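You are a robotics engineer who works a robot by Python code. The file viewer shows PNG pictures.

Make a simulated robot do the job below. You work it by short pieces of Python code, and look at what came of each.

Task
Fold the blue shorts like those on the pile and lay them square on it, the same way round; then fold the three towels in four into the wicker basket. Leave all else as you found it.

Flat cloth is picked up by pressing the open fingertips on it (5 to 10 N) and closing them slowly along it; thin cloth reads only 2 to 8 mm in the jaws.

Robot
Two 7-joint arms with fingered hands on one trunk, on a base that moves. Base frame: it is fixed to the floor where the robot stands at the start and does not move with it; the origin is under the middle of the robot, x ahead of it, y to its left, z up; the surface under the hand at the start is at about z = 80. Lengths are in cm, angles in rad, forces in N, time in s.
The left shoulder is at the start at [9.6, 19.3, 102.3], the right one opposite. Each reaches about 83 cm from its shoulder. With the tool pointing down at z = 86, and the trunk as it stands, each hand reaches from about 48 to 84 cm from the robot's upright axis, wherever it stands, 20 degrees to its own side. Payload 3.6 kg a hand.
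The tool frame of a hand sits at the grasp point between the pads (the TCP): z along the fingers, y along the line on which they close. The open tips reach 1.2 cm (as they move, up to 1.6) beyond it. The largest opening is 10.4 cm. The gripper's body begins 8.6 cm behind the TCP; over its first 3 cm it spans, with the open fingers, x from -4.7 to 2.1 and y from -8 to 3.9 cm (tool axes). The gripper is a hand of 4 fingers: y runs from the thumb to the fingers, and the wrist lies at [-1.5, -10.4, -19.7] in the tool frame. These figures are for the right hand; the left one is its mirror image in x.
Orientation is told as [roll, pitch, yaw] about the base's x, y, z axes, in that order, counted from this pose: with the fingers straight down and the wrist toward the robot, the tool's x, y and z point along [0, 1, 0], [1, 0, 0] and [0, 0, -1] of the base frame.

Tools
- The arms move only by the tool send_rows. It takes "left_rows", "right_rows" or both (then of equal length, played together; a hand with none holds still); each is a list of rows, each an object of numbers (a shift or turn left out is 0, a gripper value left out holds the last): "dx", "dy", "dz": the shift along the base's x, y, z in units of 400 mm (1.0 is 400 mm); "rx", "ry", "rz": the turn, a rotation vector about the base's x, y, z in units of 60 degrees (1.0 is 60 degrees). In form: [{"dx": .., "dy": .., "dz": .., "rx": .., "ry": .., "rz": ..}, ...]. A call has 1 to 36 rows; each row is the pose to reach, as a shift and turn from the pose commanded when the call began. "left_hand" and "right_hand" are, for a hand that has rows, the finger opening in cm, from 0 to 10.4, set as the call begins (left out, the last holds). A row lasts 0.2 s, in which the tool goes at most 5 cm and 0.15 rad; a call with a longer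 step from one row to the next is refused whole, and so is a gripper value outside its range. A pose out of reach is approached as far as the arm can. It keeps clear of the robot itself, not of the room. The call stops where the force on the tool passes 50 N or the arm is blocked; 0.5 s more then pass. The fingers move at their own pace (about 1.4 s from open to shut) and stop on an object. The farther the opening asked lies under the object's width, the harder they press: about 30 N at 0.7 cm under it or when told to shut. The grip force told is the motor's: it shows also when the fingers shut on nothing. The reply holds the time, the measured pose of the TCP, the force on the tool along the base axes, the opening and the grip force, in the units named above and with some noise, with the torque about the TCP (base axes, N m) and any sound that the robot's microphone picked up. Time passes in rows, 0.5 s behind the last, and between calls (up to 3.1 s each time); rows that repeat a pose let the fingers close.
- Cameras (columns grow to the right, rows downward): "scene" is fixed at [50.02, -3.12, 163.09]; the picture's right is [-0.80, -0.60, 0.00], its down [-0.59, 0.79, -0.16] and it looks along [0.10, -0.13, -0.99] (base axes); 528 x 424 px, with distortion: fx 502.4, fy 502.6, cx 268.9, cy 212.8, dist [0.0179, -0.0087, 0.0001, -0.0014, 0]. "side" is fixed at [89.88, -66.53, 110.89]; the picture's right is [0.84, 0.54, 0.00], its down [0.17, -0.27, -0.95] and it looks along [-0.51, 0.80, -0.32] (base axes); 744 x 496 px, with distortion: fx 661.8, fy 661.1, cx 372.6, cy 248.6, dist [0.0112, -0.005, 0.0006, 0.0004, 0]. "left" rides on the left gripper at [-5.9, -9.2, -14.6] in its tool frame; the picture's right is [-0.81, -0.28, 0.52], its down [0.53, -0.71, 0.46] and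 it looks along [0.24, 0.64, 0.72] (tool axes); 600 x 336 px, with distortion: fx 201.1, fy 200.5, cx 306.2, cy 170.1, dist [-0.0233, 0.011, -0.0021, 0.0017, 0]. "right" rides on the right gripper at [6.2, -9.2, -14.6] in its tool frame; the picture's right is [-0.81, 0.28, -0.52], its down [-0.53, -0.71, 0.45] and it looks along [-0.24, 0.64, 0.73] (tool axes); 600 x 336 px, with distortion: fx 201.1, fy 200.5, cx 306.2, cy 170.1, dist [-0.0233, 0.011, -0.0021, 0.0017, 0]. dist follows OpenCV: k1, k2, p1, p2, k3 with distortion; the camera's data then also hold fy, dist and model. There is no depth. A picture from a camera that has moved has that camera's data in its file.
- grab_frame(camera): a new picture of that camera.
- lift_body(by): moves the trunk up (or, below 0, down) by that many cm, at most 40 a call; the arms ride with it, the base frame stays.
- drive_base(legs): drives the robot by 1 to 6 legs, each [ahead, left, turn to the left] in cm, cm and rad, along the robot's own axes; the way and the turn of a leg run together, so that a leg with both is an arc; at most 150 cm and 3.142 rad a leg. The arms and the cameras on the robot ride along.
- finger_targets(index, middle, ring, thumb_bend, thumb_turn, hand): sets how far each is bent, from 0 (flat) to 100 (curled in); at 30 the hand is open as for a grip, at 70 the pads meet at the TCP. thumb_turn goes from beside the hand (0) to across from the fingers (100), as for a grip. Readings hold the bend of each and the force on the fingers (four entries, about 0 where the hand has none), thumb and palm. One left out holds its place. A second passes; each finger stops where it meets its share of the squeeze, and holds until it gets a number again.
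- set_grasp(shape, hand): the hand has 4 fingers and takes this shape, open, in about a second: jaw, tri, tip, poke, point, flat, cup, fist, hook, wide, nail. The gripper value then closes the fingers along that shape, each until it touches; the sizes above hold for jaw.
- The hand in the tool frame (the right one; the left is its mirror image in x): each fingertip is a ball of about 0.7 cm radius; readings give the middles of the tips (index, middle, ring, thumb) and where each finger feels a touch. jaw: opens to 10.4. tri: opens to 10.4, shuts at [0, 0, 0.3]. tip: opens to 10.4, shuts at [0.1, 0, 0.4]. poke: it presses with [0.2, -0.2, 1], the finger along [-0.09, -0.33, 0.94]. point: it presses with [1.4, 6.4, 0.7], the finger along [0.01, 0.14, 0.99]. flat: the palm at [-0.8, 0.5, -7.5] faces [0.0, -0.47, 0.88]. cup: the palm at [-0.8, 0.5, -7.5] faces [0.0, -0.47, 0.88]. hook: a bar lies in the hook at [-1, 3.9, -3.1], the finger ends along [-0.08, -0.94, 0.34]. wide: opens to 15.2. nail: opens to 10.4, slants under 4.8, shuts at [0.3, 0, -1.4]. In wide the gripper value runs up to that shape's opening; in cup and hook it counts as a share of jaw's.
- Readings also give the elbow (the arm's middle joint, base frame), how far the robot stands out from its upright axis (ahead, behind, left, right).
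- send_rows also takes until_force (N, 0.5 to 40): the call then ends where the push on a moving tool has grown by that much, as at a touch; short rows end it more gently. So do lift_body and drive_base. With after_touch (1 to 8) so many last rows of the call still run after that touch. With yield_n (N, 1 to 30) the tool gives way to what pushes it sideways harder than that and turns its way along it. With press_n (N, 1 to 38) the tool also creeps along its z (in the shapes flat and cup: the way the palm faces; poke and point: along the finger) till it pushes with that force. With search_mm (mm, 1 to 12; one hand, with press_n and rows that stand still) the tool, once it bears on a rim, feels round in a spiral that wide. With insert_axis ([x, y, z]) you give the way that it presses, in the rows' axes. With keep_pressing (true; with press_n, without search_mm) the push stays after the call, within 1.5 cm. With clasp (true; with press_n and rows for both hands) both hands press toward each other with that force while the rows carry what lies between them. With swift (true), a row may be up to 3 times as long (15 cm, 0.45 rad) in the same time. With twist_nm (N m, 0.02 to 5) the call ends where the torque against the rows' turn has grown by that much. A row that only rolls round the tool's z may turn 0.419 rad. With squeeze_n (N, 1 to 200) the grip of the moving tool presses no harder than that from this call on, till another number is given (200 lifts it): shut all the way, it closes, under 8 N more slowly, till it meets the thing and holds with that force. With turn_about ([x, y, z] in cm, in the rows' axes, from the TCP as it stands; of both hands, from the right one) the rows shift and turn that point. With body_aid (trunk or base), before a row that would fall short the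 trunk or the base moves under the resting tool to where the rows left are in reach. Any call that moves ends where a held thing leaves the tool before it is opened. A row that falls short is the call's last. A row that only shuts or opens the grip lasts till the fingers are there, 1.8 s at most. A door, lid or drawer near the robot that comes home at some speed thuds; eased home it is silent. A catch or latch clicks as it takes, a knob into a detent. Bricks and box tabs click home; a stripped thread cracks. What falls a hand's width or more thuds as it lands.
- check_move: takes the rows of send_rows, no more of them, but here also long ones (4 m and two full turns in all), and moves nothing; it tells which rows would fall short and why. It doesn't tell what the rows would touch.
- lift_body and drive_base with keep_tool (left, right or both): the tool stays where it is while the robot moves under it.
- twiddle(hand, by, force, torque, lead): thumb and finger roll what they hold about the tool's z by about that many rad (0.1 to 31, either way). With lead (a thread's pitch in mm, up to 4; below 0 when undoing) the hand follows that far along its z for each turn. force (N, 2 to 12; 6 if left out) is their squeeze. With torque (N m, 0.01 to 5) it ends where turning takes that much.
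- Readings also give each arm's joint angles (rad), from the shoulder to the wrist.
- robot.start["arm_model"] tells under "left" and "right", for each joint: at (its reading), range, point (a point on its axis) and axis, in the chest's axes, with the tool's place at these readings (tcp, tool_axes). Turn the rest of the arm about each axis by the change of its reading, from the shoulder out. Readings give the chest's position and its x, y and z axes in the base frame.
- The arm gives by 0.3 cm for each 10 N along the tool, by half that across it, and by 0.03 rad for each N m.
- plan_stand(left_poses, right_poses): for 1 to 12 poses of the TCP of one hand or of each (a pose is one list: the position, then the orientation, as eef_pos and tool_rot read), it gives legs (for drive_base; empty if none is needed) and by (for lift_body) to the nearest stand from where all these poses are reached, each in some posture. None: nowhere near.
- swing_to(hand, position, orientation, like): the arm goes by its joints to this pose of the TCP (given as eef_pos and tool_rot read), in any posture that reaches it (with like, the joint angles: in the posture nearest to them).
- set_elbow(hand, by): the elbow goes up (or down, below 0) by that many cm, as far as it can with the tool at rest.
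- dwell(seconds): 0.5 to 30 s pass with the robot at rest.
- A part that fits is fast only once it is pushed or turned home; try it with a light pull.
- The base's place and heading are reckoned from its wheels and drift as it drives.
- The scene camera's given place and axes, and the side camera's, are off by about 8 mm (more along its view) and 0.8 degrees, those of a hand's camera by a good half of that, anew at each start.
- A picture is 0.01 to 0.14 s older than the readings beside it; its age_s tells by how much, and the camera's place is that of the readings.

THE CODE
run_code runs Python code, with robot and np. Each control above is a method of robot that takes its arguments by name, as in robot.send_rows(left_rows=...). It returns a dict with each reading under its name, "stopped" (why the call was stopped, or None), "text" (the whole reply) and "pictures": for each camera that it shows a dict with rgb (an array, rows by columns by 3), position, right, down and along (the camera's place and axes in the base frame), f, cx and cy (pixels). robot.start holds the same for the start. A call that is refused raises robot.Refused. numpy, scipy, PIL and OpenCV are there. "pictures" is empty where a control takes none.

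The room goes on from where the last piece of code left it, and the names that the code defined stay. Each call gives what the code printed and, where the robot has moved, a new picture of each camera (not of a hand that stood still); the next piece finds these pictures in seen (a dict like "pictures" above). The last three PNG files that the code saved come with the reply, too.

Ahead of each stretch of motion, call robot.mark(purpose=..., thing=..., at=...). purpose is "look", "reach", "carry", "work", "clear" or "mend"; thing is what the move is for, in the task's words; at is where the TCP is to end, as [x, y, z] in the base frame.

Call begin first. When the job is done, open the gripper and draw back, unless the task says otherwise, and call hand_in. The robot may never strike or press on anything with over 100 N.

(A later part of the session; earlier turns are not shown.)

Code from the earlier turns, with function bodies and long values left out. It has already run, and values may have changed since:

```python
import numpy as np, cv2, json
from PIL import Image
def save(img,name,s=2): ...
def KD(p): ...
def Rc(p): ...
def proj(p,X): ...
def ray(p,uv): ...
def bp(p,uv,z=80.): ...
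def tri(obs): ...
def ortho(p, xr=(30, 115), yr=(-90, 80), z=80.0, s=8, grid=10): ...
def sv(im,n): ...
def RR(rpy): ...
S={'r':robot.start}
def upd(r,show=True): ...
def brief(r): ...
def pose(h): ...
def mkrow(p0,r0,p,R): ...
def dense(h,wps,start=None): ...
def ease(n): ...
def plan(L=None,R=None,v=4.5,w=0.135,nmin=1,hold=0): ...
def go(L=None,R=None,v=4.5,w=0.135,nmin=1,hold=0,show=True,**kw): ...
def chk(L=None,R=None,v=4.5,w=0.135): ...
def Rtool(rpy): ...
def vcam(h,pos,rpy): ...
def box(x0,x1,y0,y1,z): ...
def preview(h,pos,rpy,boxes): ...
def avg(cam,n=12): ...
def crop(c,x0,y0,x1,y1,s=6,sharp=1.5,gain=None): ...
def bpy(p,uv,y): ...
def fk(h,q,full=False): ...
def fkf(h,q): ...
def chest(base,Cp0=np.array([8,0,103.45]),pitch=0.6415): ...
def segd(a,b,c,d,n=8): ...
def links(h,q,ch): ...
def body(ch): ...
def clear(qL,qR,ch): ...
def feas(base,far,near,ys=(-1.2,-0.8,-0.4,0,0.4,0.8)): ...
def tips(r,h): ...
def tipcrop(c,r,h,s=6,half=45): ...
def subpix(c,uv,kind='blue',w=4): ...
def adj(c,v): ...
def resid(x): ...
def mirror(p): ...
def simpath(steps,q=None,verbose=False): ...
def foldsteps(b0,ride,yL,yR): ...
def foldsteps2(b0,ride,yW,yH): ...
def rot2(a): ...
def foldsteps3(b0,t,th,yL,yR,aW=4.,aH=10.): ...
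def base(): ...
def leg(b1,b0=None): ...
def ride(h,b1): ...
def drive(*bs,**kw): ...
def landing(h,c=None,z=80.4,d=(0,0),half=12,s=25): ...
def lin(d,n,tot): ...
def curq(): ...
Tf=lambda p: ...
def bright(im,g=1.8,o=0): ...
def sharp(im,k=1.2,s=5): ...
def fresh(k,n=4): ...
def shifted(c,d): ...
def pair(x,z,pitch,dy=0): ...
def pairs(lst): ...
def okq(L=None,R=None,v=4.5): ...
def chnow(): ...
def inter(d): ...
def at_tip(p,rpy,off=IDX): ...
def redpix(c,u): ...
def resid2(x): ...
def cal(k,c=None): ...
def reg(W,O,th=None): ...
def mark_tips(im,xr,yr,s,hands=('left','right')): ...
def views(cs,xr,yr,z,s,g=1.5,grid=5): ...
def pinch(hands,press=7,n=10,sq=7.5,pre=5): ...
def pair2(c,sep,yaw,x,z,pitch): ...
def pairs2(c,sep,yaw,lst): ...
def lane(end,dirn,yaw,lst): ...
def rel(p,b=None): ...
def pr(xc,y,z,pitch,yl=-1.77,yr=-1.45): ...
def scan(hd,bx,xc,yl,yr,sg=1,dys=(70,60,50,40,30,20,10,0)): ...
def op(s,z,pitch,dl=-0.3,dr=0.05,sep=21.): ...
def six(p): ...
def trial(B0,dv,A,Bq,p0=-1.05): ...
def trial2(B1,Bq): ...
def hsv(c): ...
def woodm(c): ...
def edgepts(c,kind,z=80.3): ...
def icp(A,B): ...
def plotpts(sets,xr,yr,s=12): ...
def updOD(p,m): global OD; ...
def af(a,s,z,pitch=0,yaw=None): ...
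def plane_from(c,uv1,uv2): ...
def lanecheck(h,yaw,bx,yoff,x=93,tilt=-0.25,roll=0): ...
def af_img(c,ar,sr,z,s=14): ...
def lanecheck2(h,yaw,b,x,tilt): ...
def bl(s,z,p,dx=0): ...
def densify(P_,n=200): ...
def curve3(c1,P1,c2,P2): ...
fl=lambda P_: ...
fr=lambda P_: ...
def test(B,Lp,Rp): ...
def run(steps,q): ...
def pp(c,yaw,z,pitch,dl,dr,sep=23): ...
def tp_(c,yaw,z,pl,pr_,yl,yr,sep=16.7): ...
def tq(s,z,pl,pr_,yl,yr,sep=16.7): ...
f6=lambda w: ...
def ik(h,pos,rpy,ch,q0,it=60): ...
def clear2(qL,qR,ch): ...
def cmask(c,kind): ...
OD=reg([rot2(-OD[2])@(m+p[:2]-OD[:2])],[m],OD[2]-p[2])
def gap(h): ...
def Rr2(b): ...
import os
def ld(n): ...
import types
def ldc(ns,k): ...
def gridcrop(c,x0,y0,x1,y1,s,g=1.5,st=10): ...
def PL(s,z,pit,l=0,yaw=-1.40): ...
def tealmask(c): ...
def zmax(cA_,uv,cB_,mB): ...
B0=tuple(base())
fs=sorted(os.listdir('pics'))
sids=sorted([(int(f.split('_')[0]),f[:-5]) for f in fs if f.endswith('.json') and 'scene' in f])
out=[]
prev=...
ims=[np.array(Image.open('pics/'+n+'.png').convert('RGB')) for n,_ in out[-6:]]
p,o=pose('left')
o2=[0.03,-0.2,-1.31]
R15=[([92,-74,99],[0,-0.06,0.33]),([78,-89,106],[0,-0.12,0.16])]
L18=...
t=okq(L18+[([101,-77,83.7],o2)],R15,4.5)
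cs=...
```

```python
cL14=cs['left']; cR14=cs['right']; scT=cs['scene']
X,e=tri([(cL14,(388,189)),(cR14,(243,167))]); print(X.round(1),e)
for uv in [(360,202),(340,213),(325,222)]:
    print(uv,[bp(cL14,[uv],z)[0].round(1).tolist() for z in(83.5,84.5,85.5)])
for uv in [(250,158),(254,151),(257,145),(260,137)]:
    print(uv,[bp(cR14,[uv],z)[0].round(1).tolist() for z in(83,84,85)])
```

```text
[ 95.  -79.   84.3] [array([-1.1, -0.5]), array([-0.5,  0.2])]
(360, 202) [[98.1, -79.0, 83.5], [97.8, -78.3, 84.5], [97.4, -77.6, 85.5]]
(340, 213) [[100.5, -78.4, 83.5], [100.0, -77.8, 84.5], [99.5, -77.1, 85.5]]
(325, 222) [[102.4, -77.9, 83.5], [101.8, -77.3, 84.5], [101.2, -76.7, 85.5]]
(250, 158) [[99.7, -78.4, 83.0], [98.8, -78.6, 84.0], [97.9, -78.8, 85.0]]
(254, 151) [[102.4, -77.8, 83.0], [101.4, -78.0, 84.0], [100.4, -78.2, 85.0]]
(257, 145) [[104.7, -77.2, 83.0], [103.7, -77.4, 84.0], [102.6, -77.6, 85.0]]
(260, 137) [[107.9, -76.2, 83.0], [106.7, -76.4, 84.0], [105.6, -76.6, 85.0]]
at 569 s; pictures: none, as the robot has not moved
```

```python
r=go([([101,-77.1,86],o2),([101,-77.1,83.75],o2)],v=1.0,until_force=3)
p,_=pose('left')
r=go([([100.75,-76.2,p[2]+0.1],o2)],nmin=5,left_hand=0,squeeze_n=7.5); print(gap('left'))
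r=go([([100.75,-76.2,p[2]+0.2],o2)],nmin=3,left_hand=0,squeeze_n=24); print(gap('left'))
if gap('left')>1.58:
    r=go([([100.5,-75.2,87],o2),([99.6,-72,91.5],[0.02,-0.22,-1.32])],v=2); print(gap('left'))
cs={k:fresh(k,6) for k in ('right','left')}
sv(gridcrop(cs['right'],110,50,310,210,6,1.7),'b.png'); sv(gridcrop(cs['left'],240,90,460,300,4,1.6),'a.png')
```

```text
t 571.1 stopped: None base [32.5, -60.22, -0.346]
  left [101.05, -77.13, 83.84] [0.033, -0.206, -1.309] F [-0.1, -0.3, 1.9] w 3.82 gf 0.0 ff [0.0, 0.0, 0.0, 0.0, 0.0, 0.1] elb [78.4, -43.0, 94.6]
  right [77.97, -88.98, 106.02] [0.002, -0.119, 0.164] F [-1.0, 0.3, -0.5] w 5.87 gf 0.0 ff [0.0, 0.0, 0.0, 0.0, 0.0, 0.0] elb [46.5, -109.4, 110.7]
  >> left joints allow a turn about the tool's z of: [0.524, -2.443] | stops so far: 1
t 572.6 stopped: None base [32.5, -60.22, -0.346]
  left [100.78, -76.22, 83.97] [0.028, -0.197, -1.309] F [0.4, 0.2, 1.0] w 0.43 gf 0.1 ff [0.0, 0.1, 0.0, 0.0, 0.0, 0.0] elb [78.4, -42.1, 95.0]
  right [77.98, -88.98, 106.02] [0.002, -0.119, 0.164] F [-0.6, 0.4, -0.4] w 5.87 gf 0.1 ff [0.1, 0.1, 0.0, 0.1, 0.0, 0.0] elb [46.5, -109.4, 110.7]
  >> left joints allow a turn about the tool's z of: [0.698, -2.618] | stops so far: 1
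2.31
t 573.5 stopped: None base [32.5, -60.22, -0.346]
  left [100.71, -76.14, 83.98] [0.03, -0.197, -1.309] F [0.4, 0.1, 1.3] w 0.0 gf 24.1 ff [0.0, 0.1, 0.0, 0.0, 0.1, 0.0] elb [78.4, -42.0, 94.9]
  right [77.98, -88.97, 106.02] [0.002, -0.119, 0.164] F [-0.8, 0.2, -0.5] w 5.87 gf 0.0 ff [0.0, 0.0, 0.1, 0.0, 0.0, 0.1] elb [46.5, -109.4, 110.7]
  >> left joints allow a turn about the tool's z of: [0.698, -2.618] | stops so far: 1
1.82
t 575.4 stopped: None base [32.5, -60.22, -0.346]
  left [99.68, -72.02, 91.46] [0.024, -0.222, -1.323] F [-0.1, 0.1, -0.6] w 0.0 gf 24.1 ff [0.1, 0.0, 0.0, 0.0, 0.0, 0.0] elb [78.3, -38.6, 97.5]
  right [77.99, -88.99, 106.01] [0.002, -0.119, 0.164] F [-0.6, 0.5, -0.2] w 5.87 gf 0.0 ff [0.0, 0.0, 0.0, 0.0, 0.0, 0.1] elb [46.5, -109.4, 110.7]
  >> left joints allow a turn about the tool's z of: [0.873, -2.793] | stops so far: 1
1.72
at 575 s; pictures: scene, left, side, b.png, a.png
```

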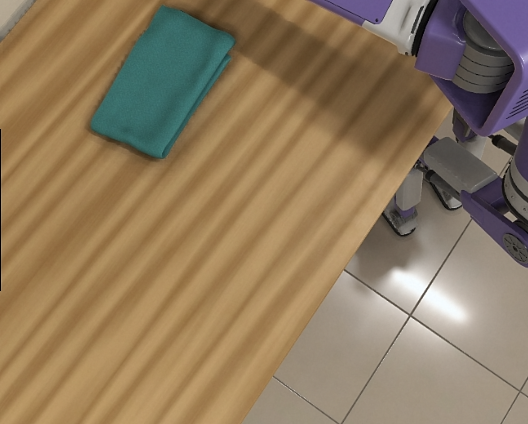

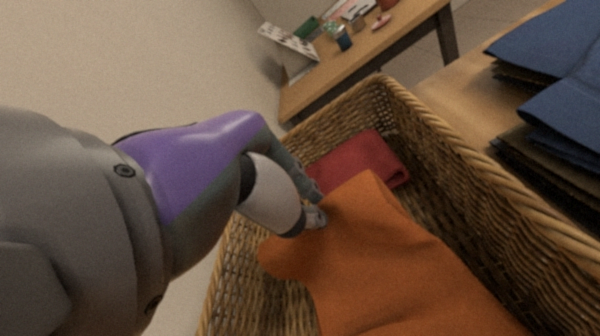

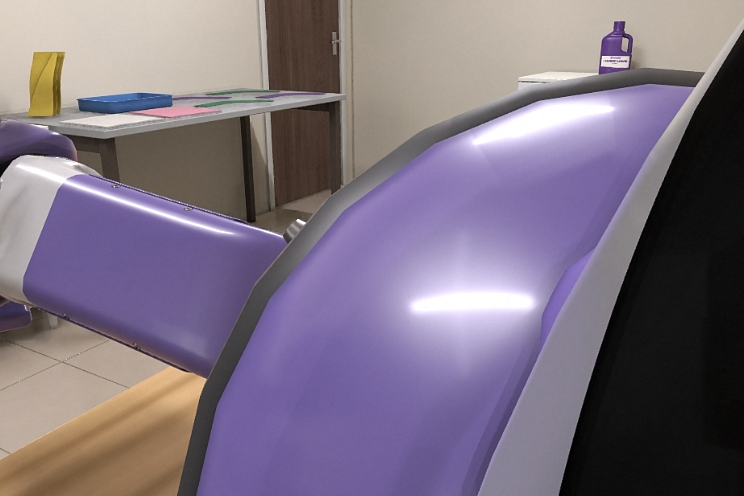

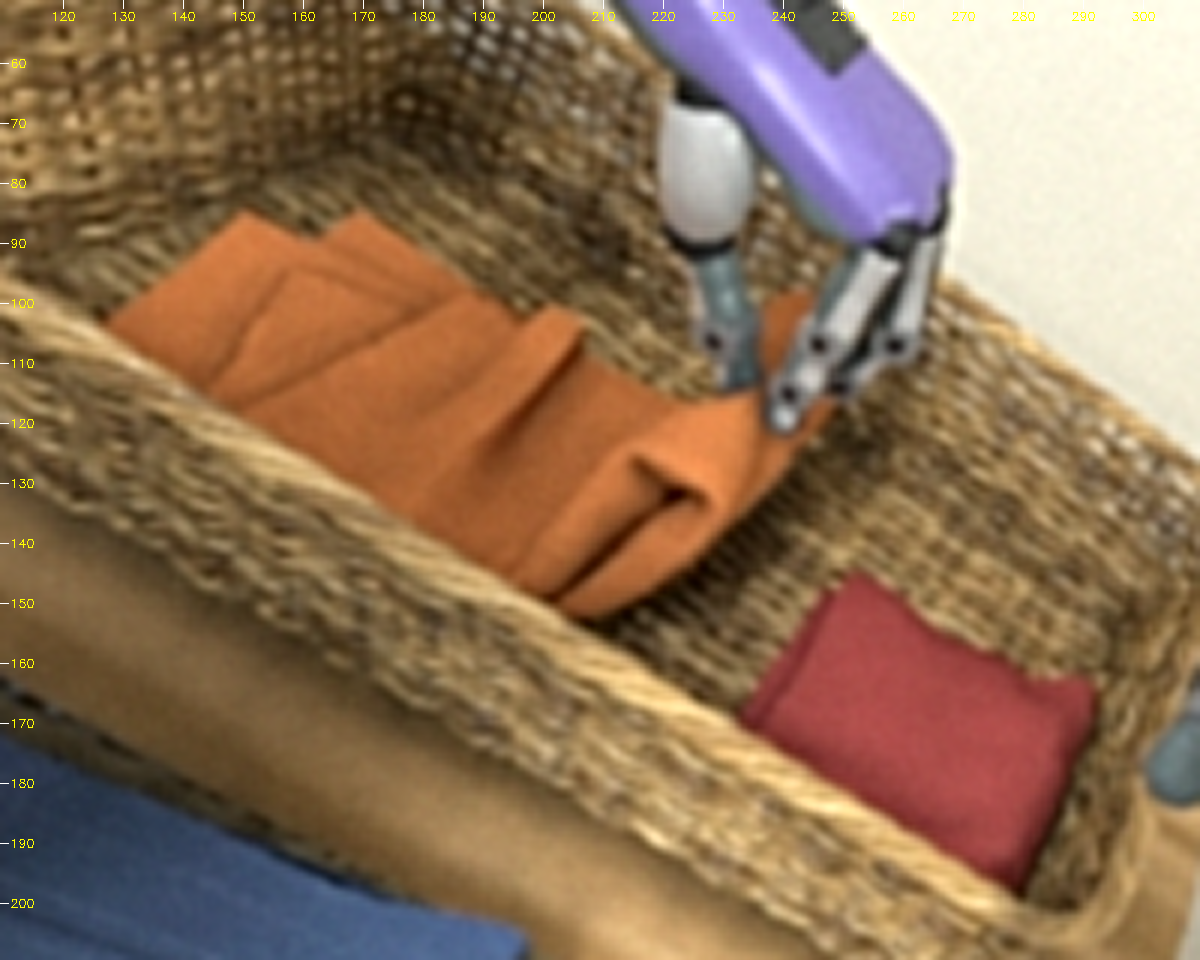

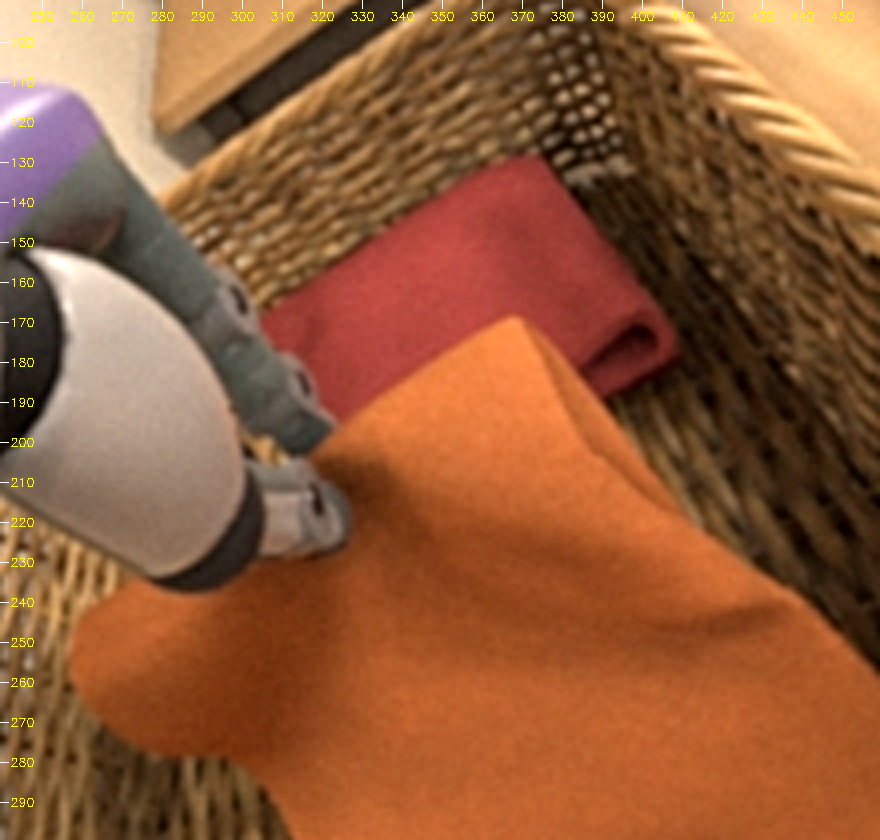

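```python
L19=[([98.3,-66,99],[0,-0.3,-1.34]),([96.5,-60,107],[0,-0.42,-1.35]),([93.5,-52,114.5],[0,-0.58,-1.35]),([86,-41,117],[0,-0.68,-1.3]),([76,-35,116],[0,-0.7,-1.25]),([69,-34,111],[0,-0.62,-1.25])]
L20=[([67.6,-30,106],[0,-0.55,-1.28]),([66.2,-24,99.5],[0,-0.42,-1.33]),([64.8,-17,92],[0,-0.28,-1.36]),([63.6,-11,86.5],[0,-0.15,-1.36]),([62.5,-5.5,83.8],[0,-0.08,-1.36])]
print(okq(L19,None,3.2)); print(okq(L19+L20,None,4))
Rc=[78,-89,106,0,-0.12,0.16]
run([(B0,[*a,*b],Rc) for a,b in L19+L20],curq())
```

```text
every row is in reach
every row is in reach
[ 32.5 -60.2  -0.3] [ 98. -66.  99.] [0. 0.] [23.5 10.6] [[77.0, -34.0, 100.0], [46.0, -109.0, 111.0]] [ 2.   0.8 -0.8  1.4  1.7 -1.3 -0.5] [ 2.6  0.9 -1.3  1.9  1.6 -1.4  0.6]
[ 32.5 -60.2  -0.3] [ 96. -60. 107.] [0. 0.] [26.4 10.6] [[76.0, -31.0, 102.0], [46.0, -109.0, 111.0]] [ 2.1  0.9 -0.7  1.4  1.9 -1.4 -0.5] [ 2.6  0.9 -1.3  1.9  1.6 -1.4  0.6]
[ 32.5 -60.2  -0.3] [ 94. -52. 114.] [0. 0.] [26.5 10.6] [[73.0, -26.0, 103.0], [46.0, -109.0, 111.0]] [ 2.1  1.1 -0.6  1.4  2.  -1.5 -0.5] [ 2.6  0.9 -1.3  1.9  1.6 -1.4  0.6]
[ 32.5 -60.2  -0.3] [ 86 -41 117] [0. 0.] [26.5 10.6] [[64.0, -18.0, 103.0], [46.0, -109.0, 111.0]] [ 1.9  1.4 -0.3  1.5  2.4 -1.4 -0.5] [ 2.6  0.9 -1.3  1.9  1.6 -1.4  0.6]
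[ 32.5 -60.2  -0.3] [ 76 -35 116] [0. 0.] [26.5 10.6] [[48.0, -14.0, 106.0], [46.0, -109.0, 111.0]] [ 2.   2.  -0.7  1.7  2.9 -1.4 -0.8] [ 2.6  0.9 -1.3  1.9  1.6 -1.4  0.6]
[ 32.5 -60.2  -0.3] [ 69 -34 111] [0. 0.] [26.5 10.6] [[41.0, -15.0, 103.0], [46.0, -109.0, 111.0]] [ 2.3  2.2 -0.9  1.9  2.9 -1.4 -0.8] [ 2.6  0.9 -1.3  1.9  1.6 -1.4  0.6]
[ 32.5 -60.2  -0.3] [ 68. -30. 106.] [0. 0.] [26.5 10.6] [[39.0, -15.0, 102.0], [46.0, -109.0, 111.0]] [ 2.3  2.3 -1.1  1.9  2.8 -1.6 -1. ] [ 2.6  0.9 -1.3  1.9  1.6 -1.4  0.6]
[ 32.5 -60.2  -0.3] [ 66. -24. 100.] [0. 0.] [26.5 10.6] [[39.0, -15.0, 101.0], [46.0, -109.0, 111.0]] [ 2.3  2.3 -1.2  1.7  2.7 -1.8 -1.2] [ 2.6  0.9 -1.3  1.9  1.6 -1.4  0.6]
[ 32.5 -60.2  -0.3] [ 65. -17.  92.] [0. 0.] [26.5 10.6] [[39.0, -15.0, 100.0], [46.0, -109.0, 111.0]] [ 2.4  2.3 -1.4  1.6  2.4 -1.9 -1.5] [ 2.6  0.9 -1.3  1.9  1.6 -1.4  0.6]
[ 32.5 -60.2  -0.3] [ 64. -11.  86.] [0. 0.] [26.5 10.6] [[40.0, -15.0, 100.0], [46.0, -109.0, 111.0]] [ 2.4  2.3 -1.5  1.4  2.2 -1.9 -1.7] [ 2.6  0.9 -1.3  1.9  1.6 -1.4  0.6]
[ 32.5 -60.2  -0.3] [62. -6. 84.] [0. 0.] [26.5 10.6] [[42.0, -15.0, 100.0], [46.0, -109.0, 111.0]] [ 2.3  2.2 -1.5  1.1  2.1 -2.  -1.9] [ 2.6  0.9 -1.3  1.9  1.6 -1.4  0.6]
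at 575 s; pictures: scene, side
```

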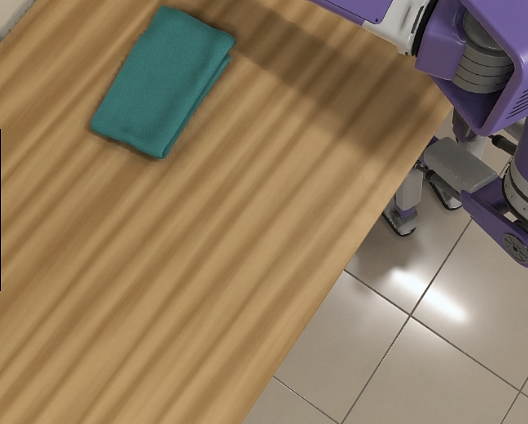

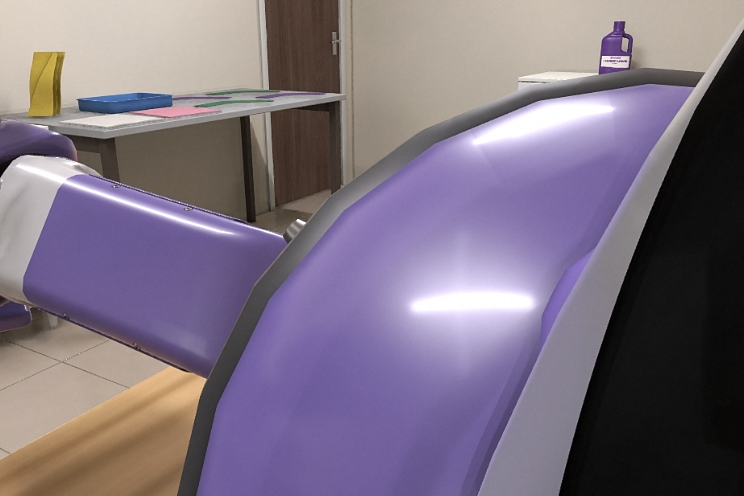

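```python
sv(np.hstack([views([cR14],(45,100),(-100,-30),85,9,1.6),views([scT],(45,100),(-60,10),80,9,1.2)]),'a.png')
```

```text
Traceback (most recent call last):
  File "code215", line 1, in <module>
    sv(np.hstack([views([cR14],(45,100),(-100,-30),85,9,1.6),views([scT],(45,100),(-60,10),80,9,1.2)]),'a.png')
                  ~~~~~^^^^^^^^^^^^^^^^^^^^^^^^^^^^^^^^^^^^^
  File "code70", line 12, in views
    def views(cs,xr,yr,z,s,g=1.5,grid=5): return np.hstack([mark_tips(bright(ortho(c,xr,yr,z,s,grid),g),xr,yr,s) for c in cs])
                                                                             ~~~~~^^^^^^^^^^^^^^^^^^
  File "code2", line 28, in ortho
    Y,X=np.meshgrid(ys,xs); uv=proj(p,np.c_[X.ravel(),Y.ravel(),np.full(X.size,z)]).astype(np.float32)
                               ~~~~^^^^^^^^^^^^^^^^^^^^^^^^^^^^^^^^^^^^^^^^^^^^^^^^
  File "code2", line 8, in proj
    c=(X-p['position'])@Rc(p).T
                        ~~^^^
TypeError: 'list' object is not callable
at 575 s; pictures: none, as the robot has not moved
```

```python
def Rc(p): return np.array([p['right'],p['down'],p['along']],float)
print(proj(cR14,np.array([[101.1,-79.7,88.6]])))
sv(np.hstack([views([cR14],(45,100),(-100,-30),85,9,1.6),views([scT],(45,100),(-60,10),80,9,1.2)]),'a.png')
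```

```text
[[266.88598135 144.15551408]]
at 575 s; pictures: a.png
```

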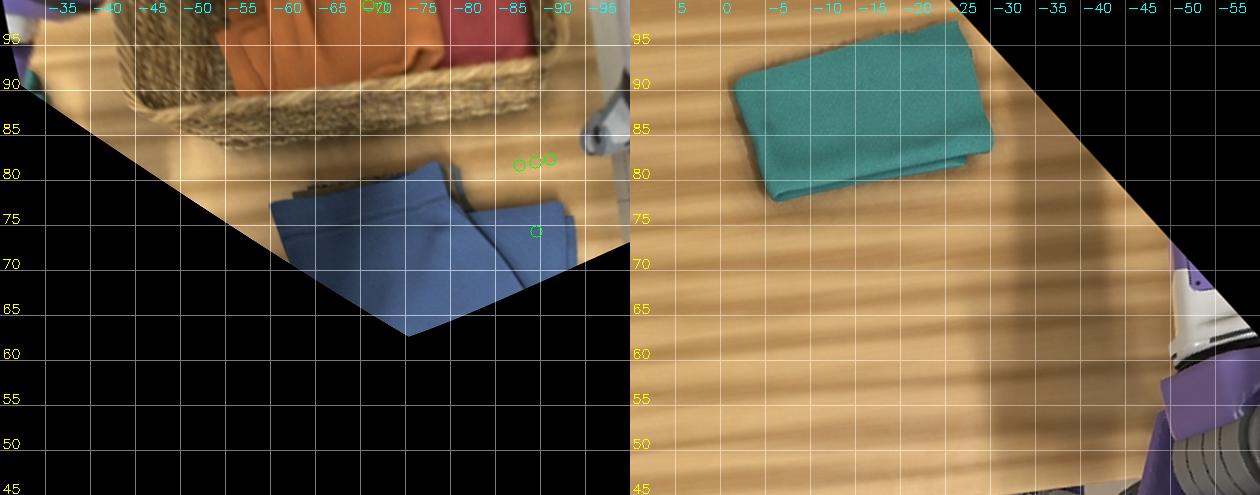

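```python
L19=[([98.3,-66,99],[0,-0.3,-1.34]),([96.5,-60,107],[0,-0.42,-1.35]),([93.5,-53,114.5],[0,-0.56,-1.35]),([86,-44,117],[0,-0.62,-1.33]),([77,-41,115.5],[0,-0.6,-1.33]),([70.5,-40.5,111],[0,-0.52,-1.33])]
L20=[([69,-36,106],[0,-0.45,-1.34]),([67.6,-30,99.5],[0,-0.35,-1.35]),([66.2,-23,92],[0,-0.24,-1.36]),([65,-17,86.5],[0,-0.13,-1.36]),([63.7,-10.5,83.6],[0,-0.06,-1.36])]
t=okq(L19+L20,None,4); print(t); 
if t.startswith('every'):
    robot.mark(purpose='mend',thing='orange towel (take it to the table to refold it)',at=[63.7,-10.5,83.6])
    r=go(L19,v=3.3); print(gap('left'))
    if 'out of reach' not in r['text'] and not r['stopped']:
        r=go(L20,v=2.5); print(gap('left'))
cs={k:fresh(k,6) for k in ('left','side','scene')}
sv(crop(cs['left'],150,20,500,300,3,0.8,gain=(0,1.4)),'a.png'); sv(views([cs['scene']],(50,100),(-48,4),81.5,18,1.4),'b.png')
```

```text
every row is in reach
t 580.2 stopped: None base [32.5, -60.22, -0.346]
  left [70.43, -40.51, 110.98] [-0.004, -0.527, -1.326] F [-0.1, 0.0, -0.7] w 0.0 gf 24.1 ff [0.0, 0.0, 0.0, 0.0, 0.0, 0.1] elb [47.0, -14.2, 103.7]
  right [77.97, -88.98, 106.02] [0.002, -0.119, 0.164] F [-1.0, 0.0, -0.5] w 5.87 gf 0.0 ff [0.0, 0.0, 0.0, 0.1, 0.0, 0.1] elb [46.5, -109.4, 110.7]
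  >> left joints allow a turn about the tool's z of: [1.222, -3.84] | stops so far: 1
1.81
t 584.5 stopped: None base [32.5, -60.22, -0.346]
  left [63.7, -10.55, 83.69] [0.0, -0.054, -1.365] F [-0.1, -0.3, -0.1] w 0.0 gf 24.0 ff [0.0, 0.0, 0.0, 0.0, 0.0, 0.0] elb [39.0, -15.4, 101.6]
  right [77.98, -88.99, 106.02] [0.002, -0.119, 0.164] F [-0.6, 0.2, -1.0] w 5.87 gf 0.0 ff [0.1, 0.0, 0.0, 0.0, 0.1, 0.1] elb [46.5, -109.4, 110.8]
  >> left joints allow a turn about the tool's z of: [1.396, -0.698] | stops so far: 1
1.73
at 584 s; pictures: scene, left, side, a.png, b.png
```

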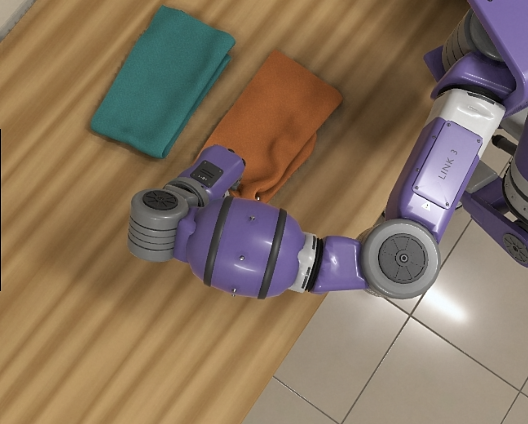

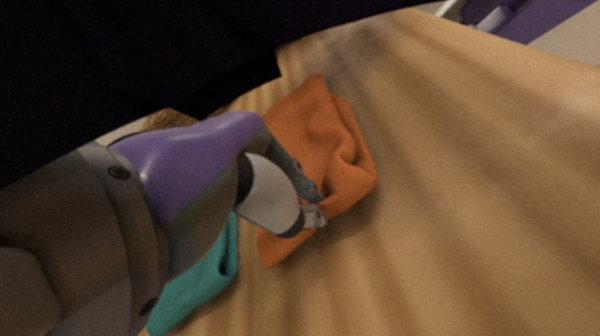

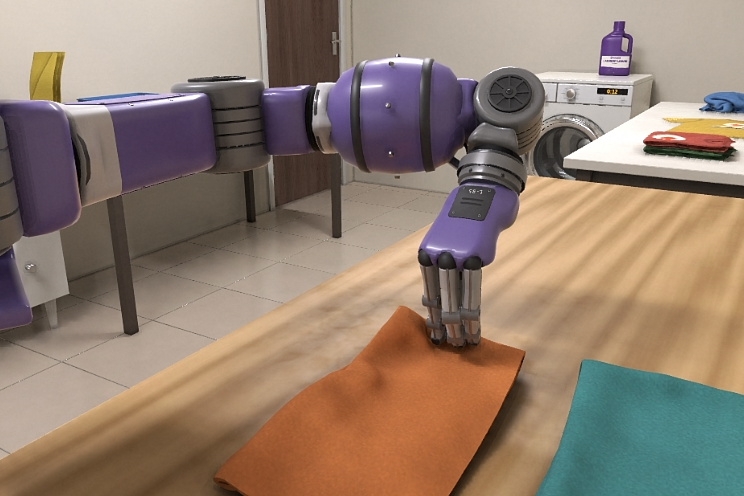

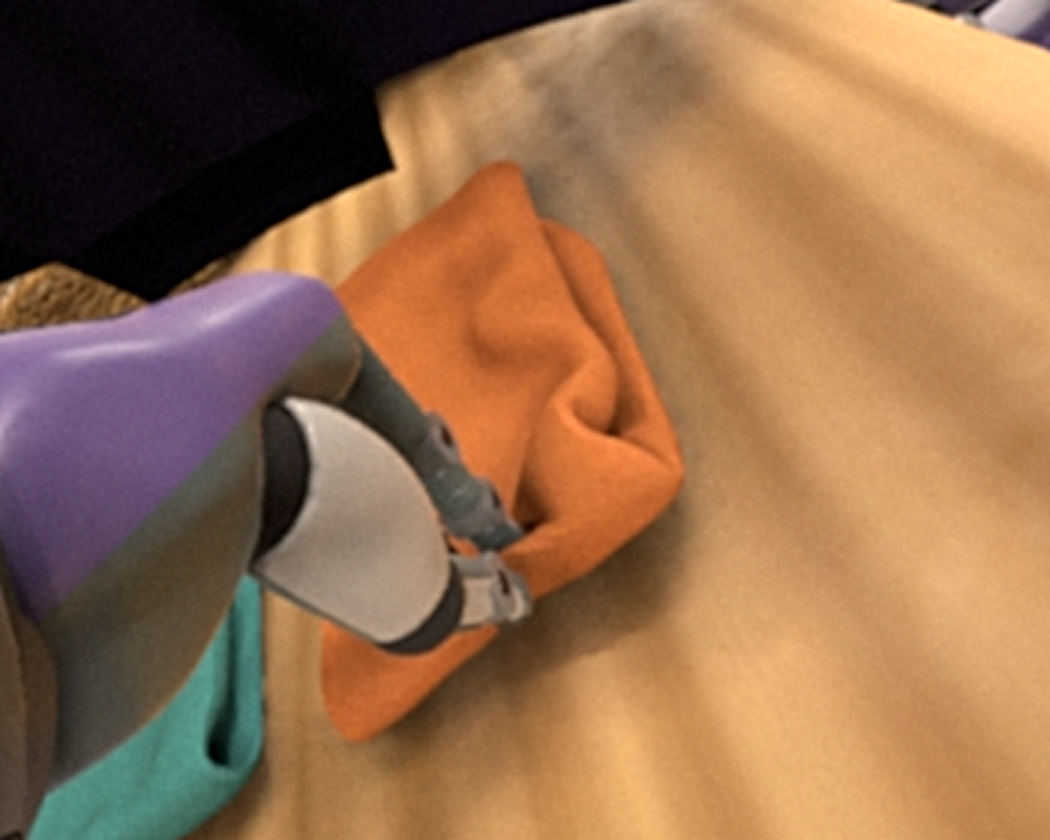

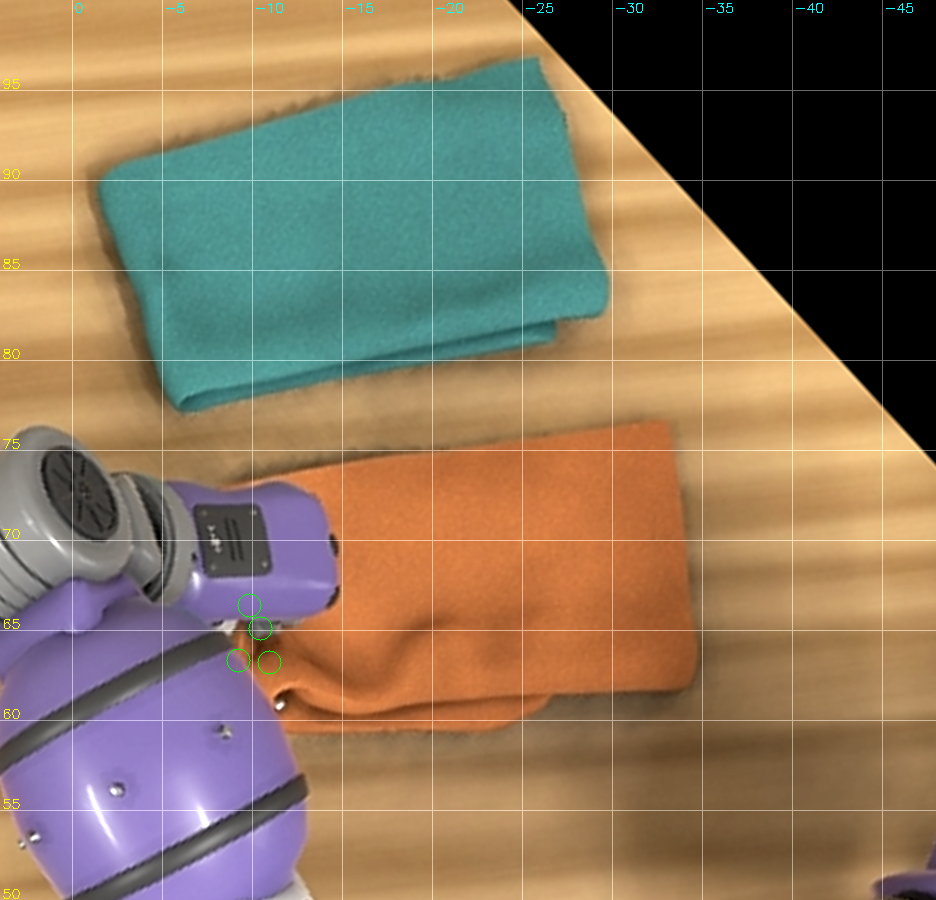

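```python
sd=cs['side']; sc2=cs['scene']; cL15=cs['left']
tp=tips(S['r'],'left'); print(tp.round(1)); print(proj(sd,tp).round(1))
im=gridcrop(sd,380,240,560,380,6,1.2)
for q in proj(sd,tp): cv2.circle(im,(int((q[0]-380+.5)*6),int((q[1]-240+.5)*6)),8,(0,255,0),2)
sv(im,'a.png')
sv(np.hstack([views([cL15],(50,90),(-40,2),82,16,1.5),views([sd],(50,90),(-40,2),82,16,1.2)]),'b.png')
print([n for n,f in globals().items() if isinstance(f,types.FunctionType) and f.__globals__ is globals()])
```

```text
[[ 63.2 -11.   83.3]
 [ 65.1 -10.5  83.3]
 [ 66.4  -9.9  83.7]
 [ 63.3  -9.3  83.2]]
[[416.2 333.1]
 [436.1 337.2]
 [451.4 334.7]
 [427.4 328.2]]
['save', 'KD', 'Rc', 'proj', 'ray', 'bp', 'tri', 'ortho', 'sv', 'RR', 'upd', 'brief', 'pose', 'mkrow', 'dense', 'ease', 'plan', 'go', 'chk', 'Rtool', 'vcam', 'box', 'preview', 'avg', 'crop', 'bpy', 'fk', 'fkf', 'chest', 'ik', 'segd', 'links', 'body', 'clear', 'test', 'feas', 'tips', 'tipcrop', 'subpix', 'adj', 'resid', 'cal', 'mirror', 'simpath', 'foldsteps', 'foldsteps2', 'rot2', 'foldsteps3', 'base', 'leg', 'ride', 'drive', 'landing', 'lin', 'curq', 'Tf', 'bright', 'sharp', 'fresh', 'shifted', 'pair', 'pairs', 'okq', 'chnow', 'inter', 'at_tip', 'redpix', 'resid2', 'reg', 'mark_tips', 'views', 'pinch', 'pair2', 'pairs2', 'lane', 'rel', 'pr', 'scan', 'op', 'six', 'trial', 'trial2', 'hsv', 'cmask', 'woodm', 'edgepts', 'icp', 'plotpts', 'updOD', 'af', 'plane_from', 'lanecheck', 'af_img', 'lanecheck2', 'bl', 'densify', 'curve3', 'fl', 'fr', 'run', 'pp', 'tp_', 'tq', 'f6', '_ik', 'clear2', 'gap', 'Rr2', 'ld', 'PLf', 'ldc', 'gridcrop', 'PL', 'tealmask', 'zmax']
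at 584 s; pictures: a.png, b.png
```

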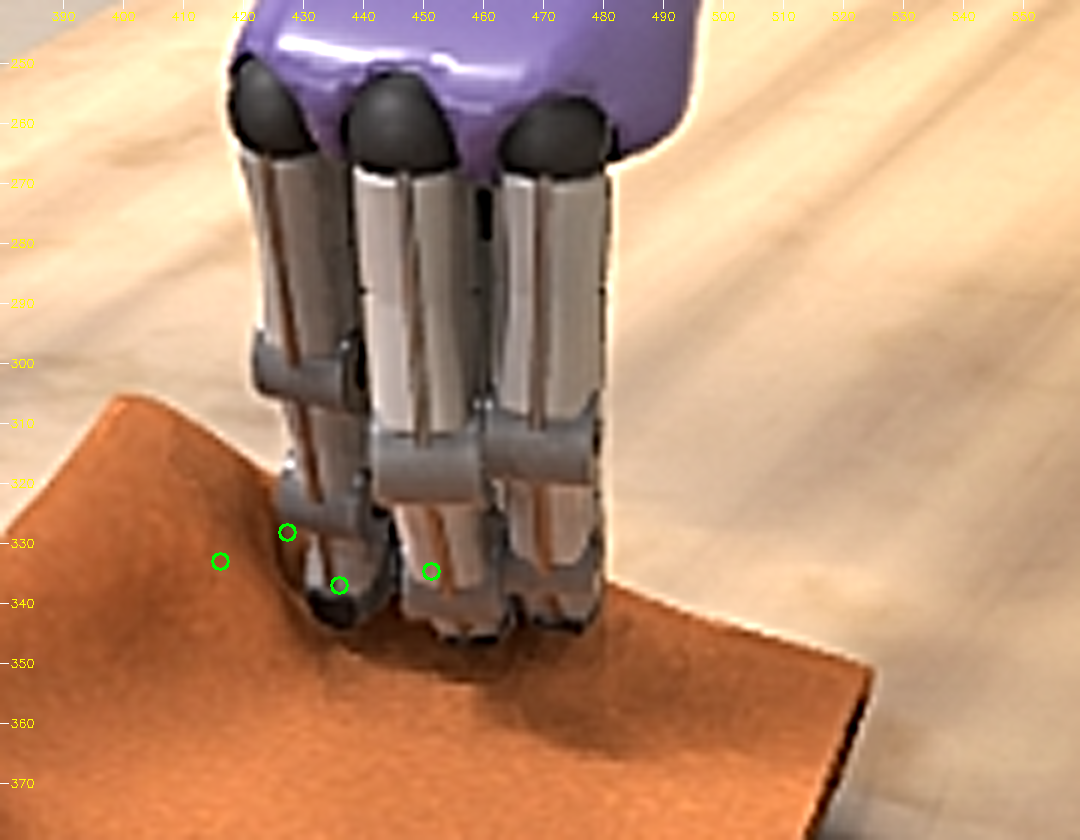

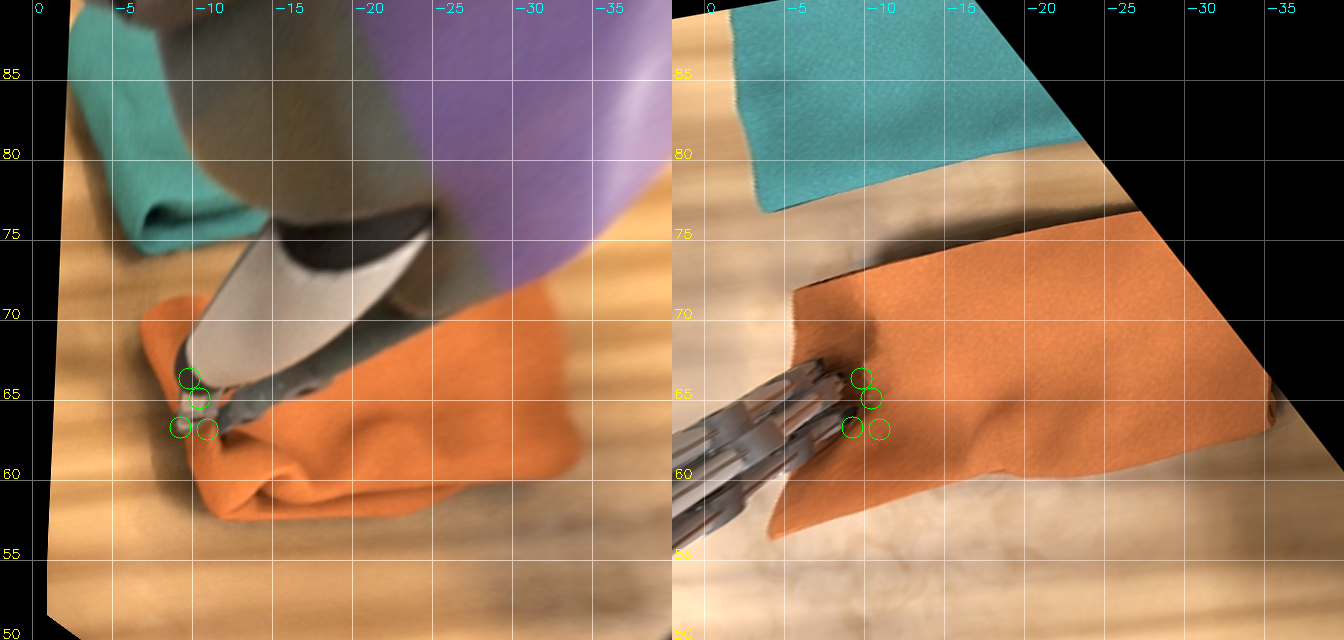

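```python
OD[0]-=1.7; OD[1]-=0.3
BT=(18,-26,0.12); BB=(33,-73,0.2)
Rk=rel([46,-33,106]); print(Rk)
Rk0=[*Rk,0,-0.12,0.1]; Rk1=[*rel([46,-33,106],np.array(BT)),0,-0.12,0.1+BT[2]+0.346]
steps=[(B0,[66.8,-30.6,82,0,0,-1.47],Rk0),(B0,[65.5,-22,95,0,-0.2,-1.42],Rk0),(BT,[65.5,-22,95,0,-0.2,-1.42],Rk1),
(BT,[62.5,-4,104,0,-0.35,-1.42],Rk1),(BT,[60.5,10,95,0,-0.25,-1.42],Rk1),(BT,[66,-27,84,0,0,-1.42],Rk1),
(BT,[63,-7,82.5,0,0,-1.42],[66,-24,82.5,0,0,1.72]),(BT,[63,-7,97,0,-0.1,-1.42],[66,-24,97,0,-0.1,1.72]),
(BB,[85,-51,97,0,-0.1,-1.42],[88,-68,97,0,-0.1,1.72]),(BB,[97,-56,97,0,-0.1,-1.42],[99.6,-73,97,0,-0.1,1.72]),(BB,[97,-56,83,0,0,-1.42],[99.6,-73,83,0,0,1.72])]
run(steps,curq())
```

```text
[np.float64(64.58235187691294), np.float64(-106.86464275826262), 106]
[ 32.5 -60.2  -0.3] [ 67. -31.  82.] [0. 0.] [26.5 22.2] [[39.0, -15.0, 102.0], [30.0, -112.0, 106.0]] [ 2.2  2.3 -1.6  2.2  2.2 -1.4 -1.3] [ 2.6  1.4 -1.2  1.9  1.8 -1.5  0.1]
[ 32.5 -60.2  -0.3] [ 66. -22.  95.] [0. 0.] [26.5 22.2] [[39.0, -15.0, 103.0], [30.0, -112.0, 106.0]] [ 2.2  2.3 -1.3  1.8  2.5 -1.8 -1.3] [ 2.6  1.4 -1.2  1.9  1.8 -1.5  0.1]
[ 18.  -26.    0.1] [ 66. -22.  95.] [0. 0.] [25.2 14. ] [[49.0, 15.0, 103.0], [39.0, -74.0, 106.0]] [ 2.2  0.7 -1.2  1.8  1.9 -1.1 -0.4] [ 2.6  1.4 -1.2  1.9  1.8 -1.5  0.1]
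[ 18.  -26.    0.1] [ 62.  -4. 104.] [0. 0.] [26.5 20.1] [[39.0, 22.0, 103.0], [39.0, -74.0, 106.0]] [ 2.2  1.1 -1.   1.7  2.4 -1.4 -0.7] [ 2.6  1.4 -1.2  1.9  1.8 -1.5  0.1]
[ 18.  -26.    0.1] [60. 10. 95.] [0. 0.] [26.5 22.3] [[33.0, 25.0, 101.0], [39.0, -74.0, 106.0]] [ 2.   1.3 -1.   1.5  2.4 -1.6 -1.1] [ 2.6  1.4 -1.2  1.9  1.8 -1.5  0.1]
[ 18.  -26.    0.1] [ 66 -27  84] [0. 0.] [22.1 16.8] [[53.0, 9.0, 99.0], [39.0, -74.0, 106.0]] [ 2.1  0.5 -1.4  1.8  1.6 -1.1 -0.2] [ 2.6  1.4 -1.2  1.9  1.8 -1.5  0.1]
[ 18.  -26.    0.1] [63. -7. 82.] [0. 0.] [ 9.3 21.1] [[40.0, 21.0, 99.0], [57.0, -60.0, 101.0]] [ 2.   1.  -1.3  1.9  1.9 -1.2 -0.7] [ 2.1  0.8 -1.5  1.9  1.9 -1.1 -0.6]
[ 18.  -26.    0.1] [63 -7 97] [0. 0.] [ 9.3 15.3] [[42.0, 21.0, 103.0], [56.0, -60.0, 106.0]] [ 2.2  1.  -1.1  1.8  2.1 -1.4 -0.6] [ 2.3  0.7 -1.3  1.8  2.1 -1.2 -0.5]
[ 33.  -73.    0.2] [ 85 -51  97] [0. 0.] [ 9.3 21.2] [[60.0, -29.0, 104.0], [75.0, -102.0, 106.0]] [ 2.2  0.7 -1.2  1.4  2.1 -1.5 -0.8] [ 2.3  0.7 -1.3  1.5  2.1 -1.3 -0.7]
[ 33.  -73.    0.2] [ 97 -56  97] [0. 0.] [ 9.2 14.4] [[69.0, -46.0, 108.0], [77.0, -94.0, 107.0]] [ 2.4  0.1 -1.2  0.3  2.  -1.7 -1.3] [ 2.4  0.4 -1.3  0.7  2.1 -1.6 -1.1]
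[ 33.  -73.    0.2] [ 97 -56  83] [0. 0.] [ 9.2 20.3] [[68.0, -42.0, 101.0], [77.0, -96.0, 101.0]] [ 2.1  0.2 -1.3  0.7  1.9 -1.4 -1.2] [ 2.1  0.5 -1.4  0.9  2.  -1.4 -1.2]
at 584 s; pictures: none, as the robot has not moved
```

```python
p,o=pose('left'); o3=[0,0,-1.47]
L21=[(p+[0.2,-1,4.5],[0,-0.08,-1.38]),([65.8,-23,89],[0,-0.04,-1.44]),([66.8,-30.4,86],o3),([66.8,-30.6,83.6],o3)]
R16=[(Rk,[0,-0.12,0.1])]
t=okq(L21,R16,3.5); print(t)
if t.startswith('every'):
    robot.mark(purpose='clear',thing='orange towel',at=[float(x) for x in p])
    r=go([(p+[0,0,0.5],o)],nmin=2,left_hand=3.8)
    robot.mark(purpose='mend',thing='orange towel (pinch its overhanging end)',at=[66.8,-30.6,82.])
    r=go(L21,R16,v=3.5)
    print(tips(S['r'],'left').round(1))
cs={k:fresh(k,6) for k in ('left','side','scene')}
sv(crop(cs['left'],150,60,550,336,3,0.8,gain=(0,1.4)),'a.png'); sv(np.hstack([views([cs['scene']],(50,80),(-42,0),81.5,16,1.4),views([cs['left']],(50,80),(-42,0),81.2,16,1.4)]),'b.png')
```

```text
every row is in reach
t 585.4 stopped: None base [32.5, -60.22, -0.346]
  left [63.66, -10.49, 84.12] [0.0, -0.052, -1.365] F [0.1, 0.0, 0.0] w 3.67 gf 0.0 ff [0.1, 0.0, 0.1, 0.0, 0.0, 0.1] elb [39.0, -15.4, 101.7]
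  right [77.98, -88.98, 106.01] [0.002, -0.119, 0.164] F [-0.9, 0.5, -0.4] w 5.87 gf 0.1 ff [0.1, 0.1, 0.0, 0.0, 0.1, 0.0] elb [46.5, -109.4, 110.7]
  >> left joints allow a turn about the tool's z of: [1.396, -1.047] | stops so far: 1
t 588.1 stopped: None base [32.5, -60.22, -0.346]
  left [66.82, -30.64, 83.6] [0.0, 0.0, -1.47] F [0.0, 0.2, 0.0] w 3.82 gf 0.1 ff [0.0, 0.0, 0.0, 0.0, 0.1, 0.0] elb [38.7, -15.5, 103.9]
  right [64.53, -106.89, 106.01] [-0.003, -0.126, 0.103] F [-0.8, -0.1, -0.6] w 5.87 gf 0.0 ff [0.0, 0.1, 0.0, 0.1, 0.0, 0.0] elb [30.3, -112.5, 105.2]
  >> left joints allow a turn about the tool's z of: [2.618, -0.698] | right joints allow a turn about the tool's z of: [1.222, -1.396] | stops so far: 1
[[ 66.5 -33.2  83.2]
 [ 68.2 -33.1  83.2]
 [ 69.8 -33.1  83.6]
 [ 66.5 -27.9  83.4]]
at 588 s; pictures: scene, right, left, side, a.png, b.png
```

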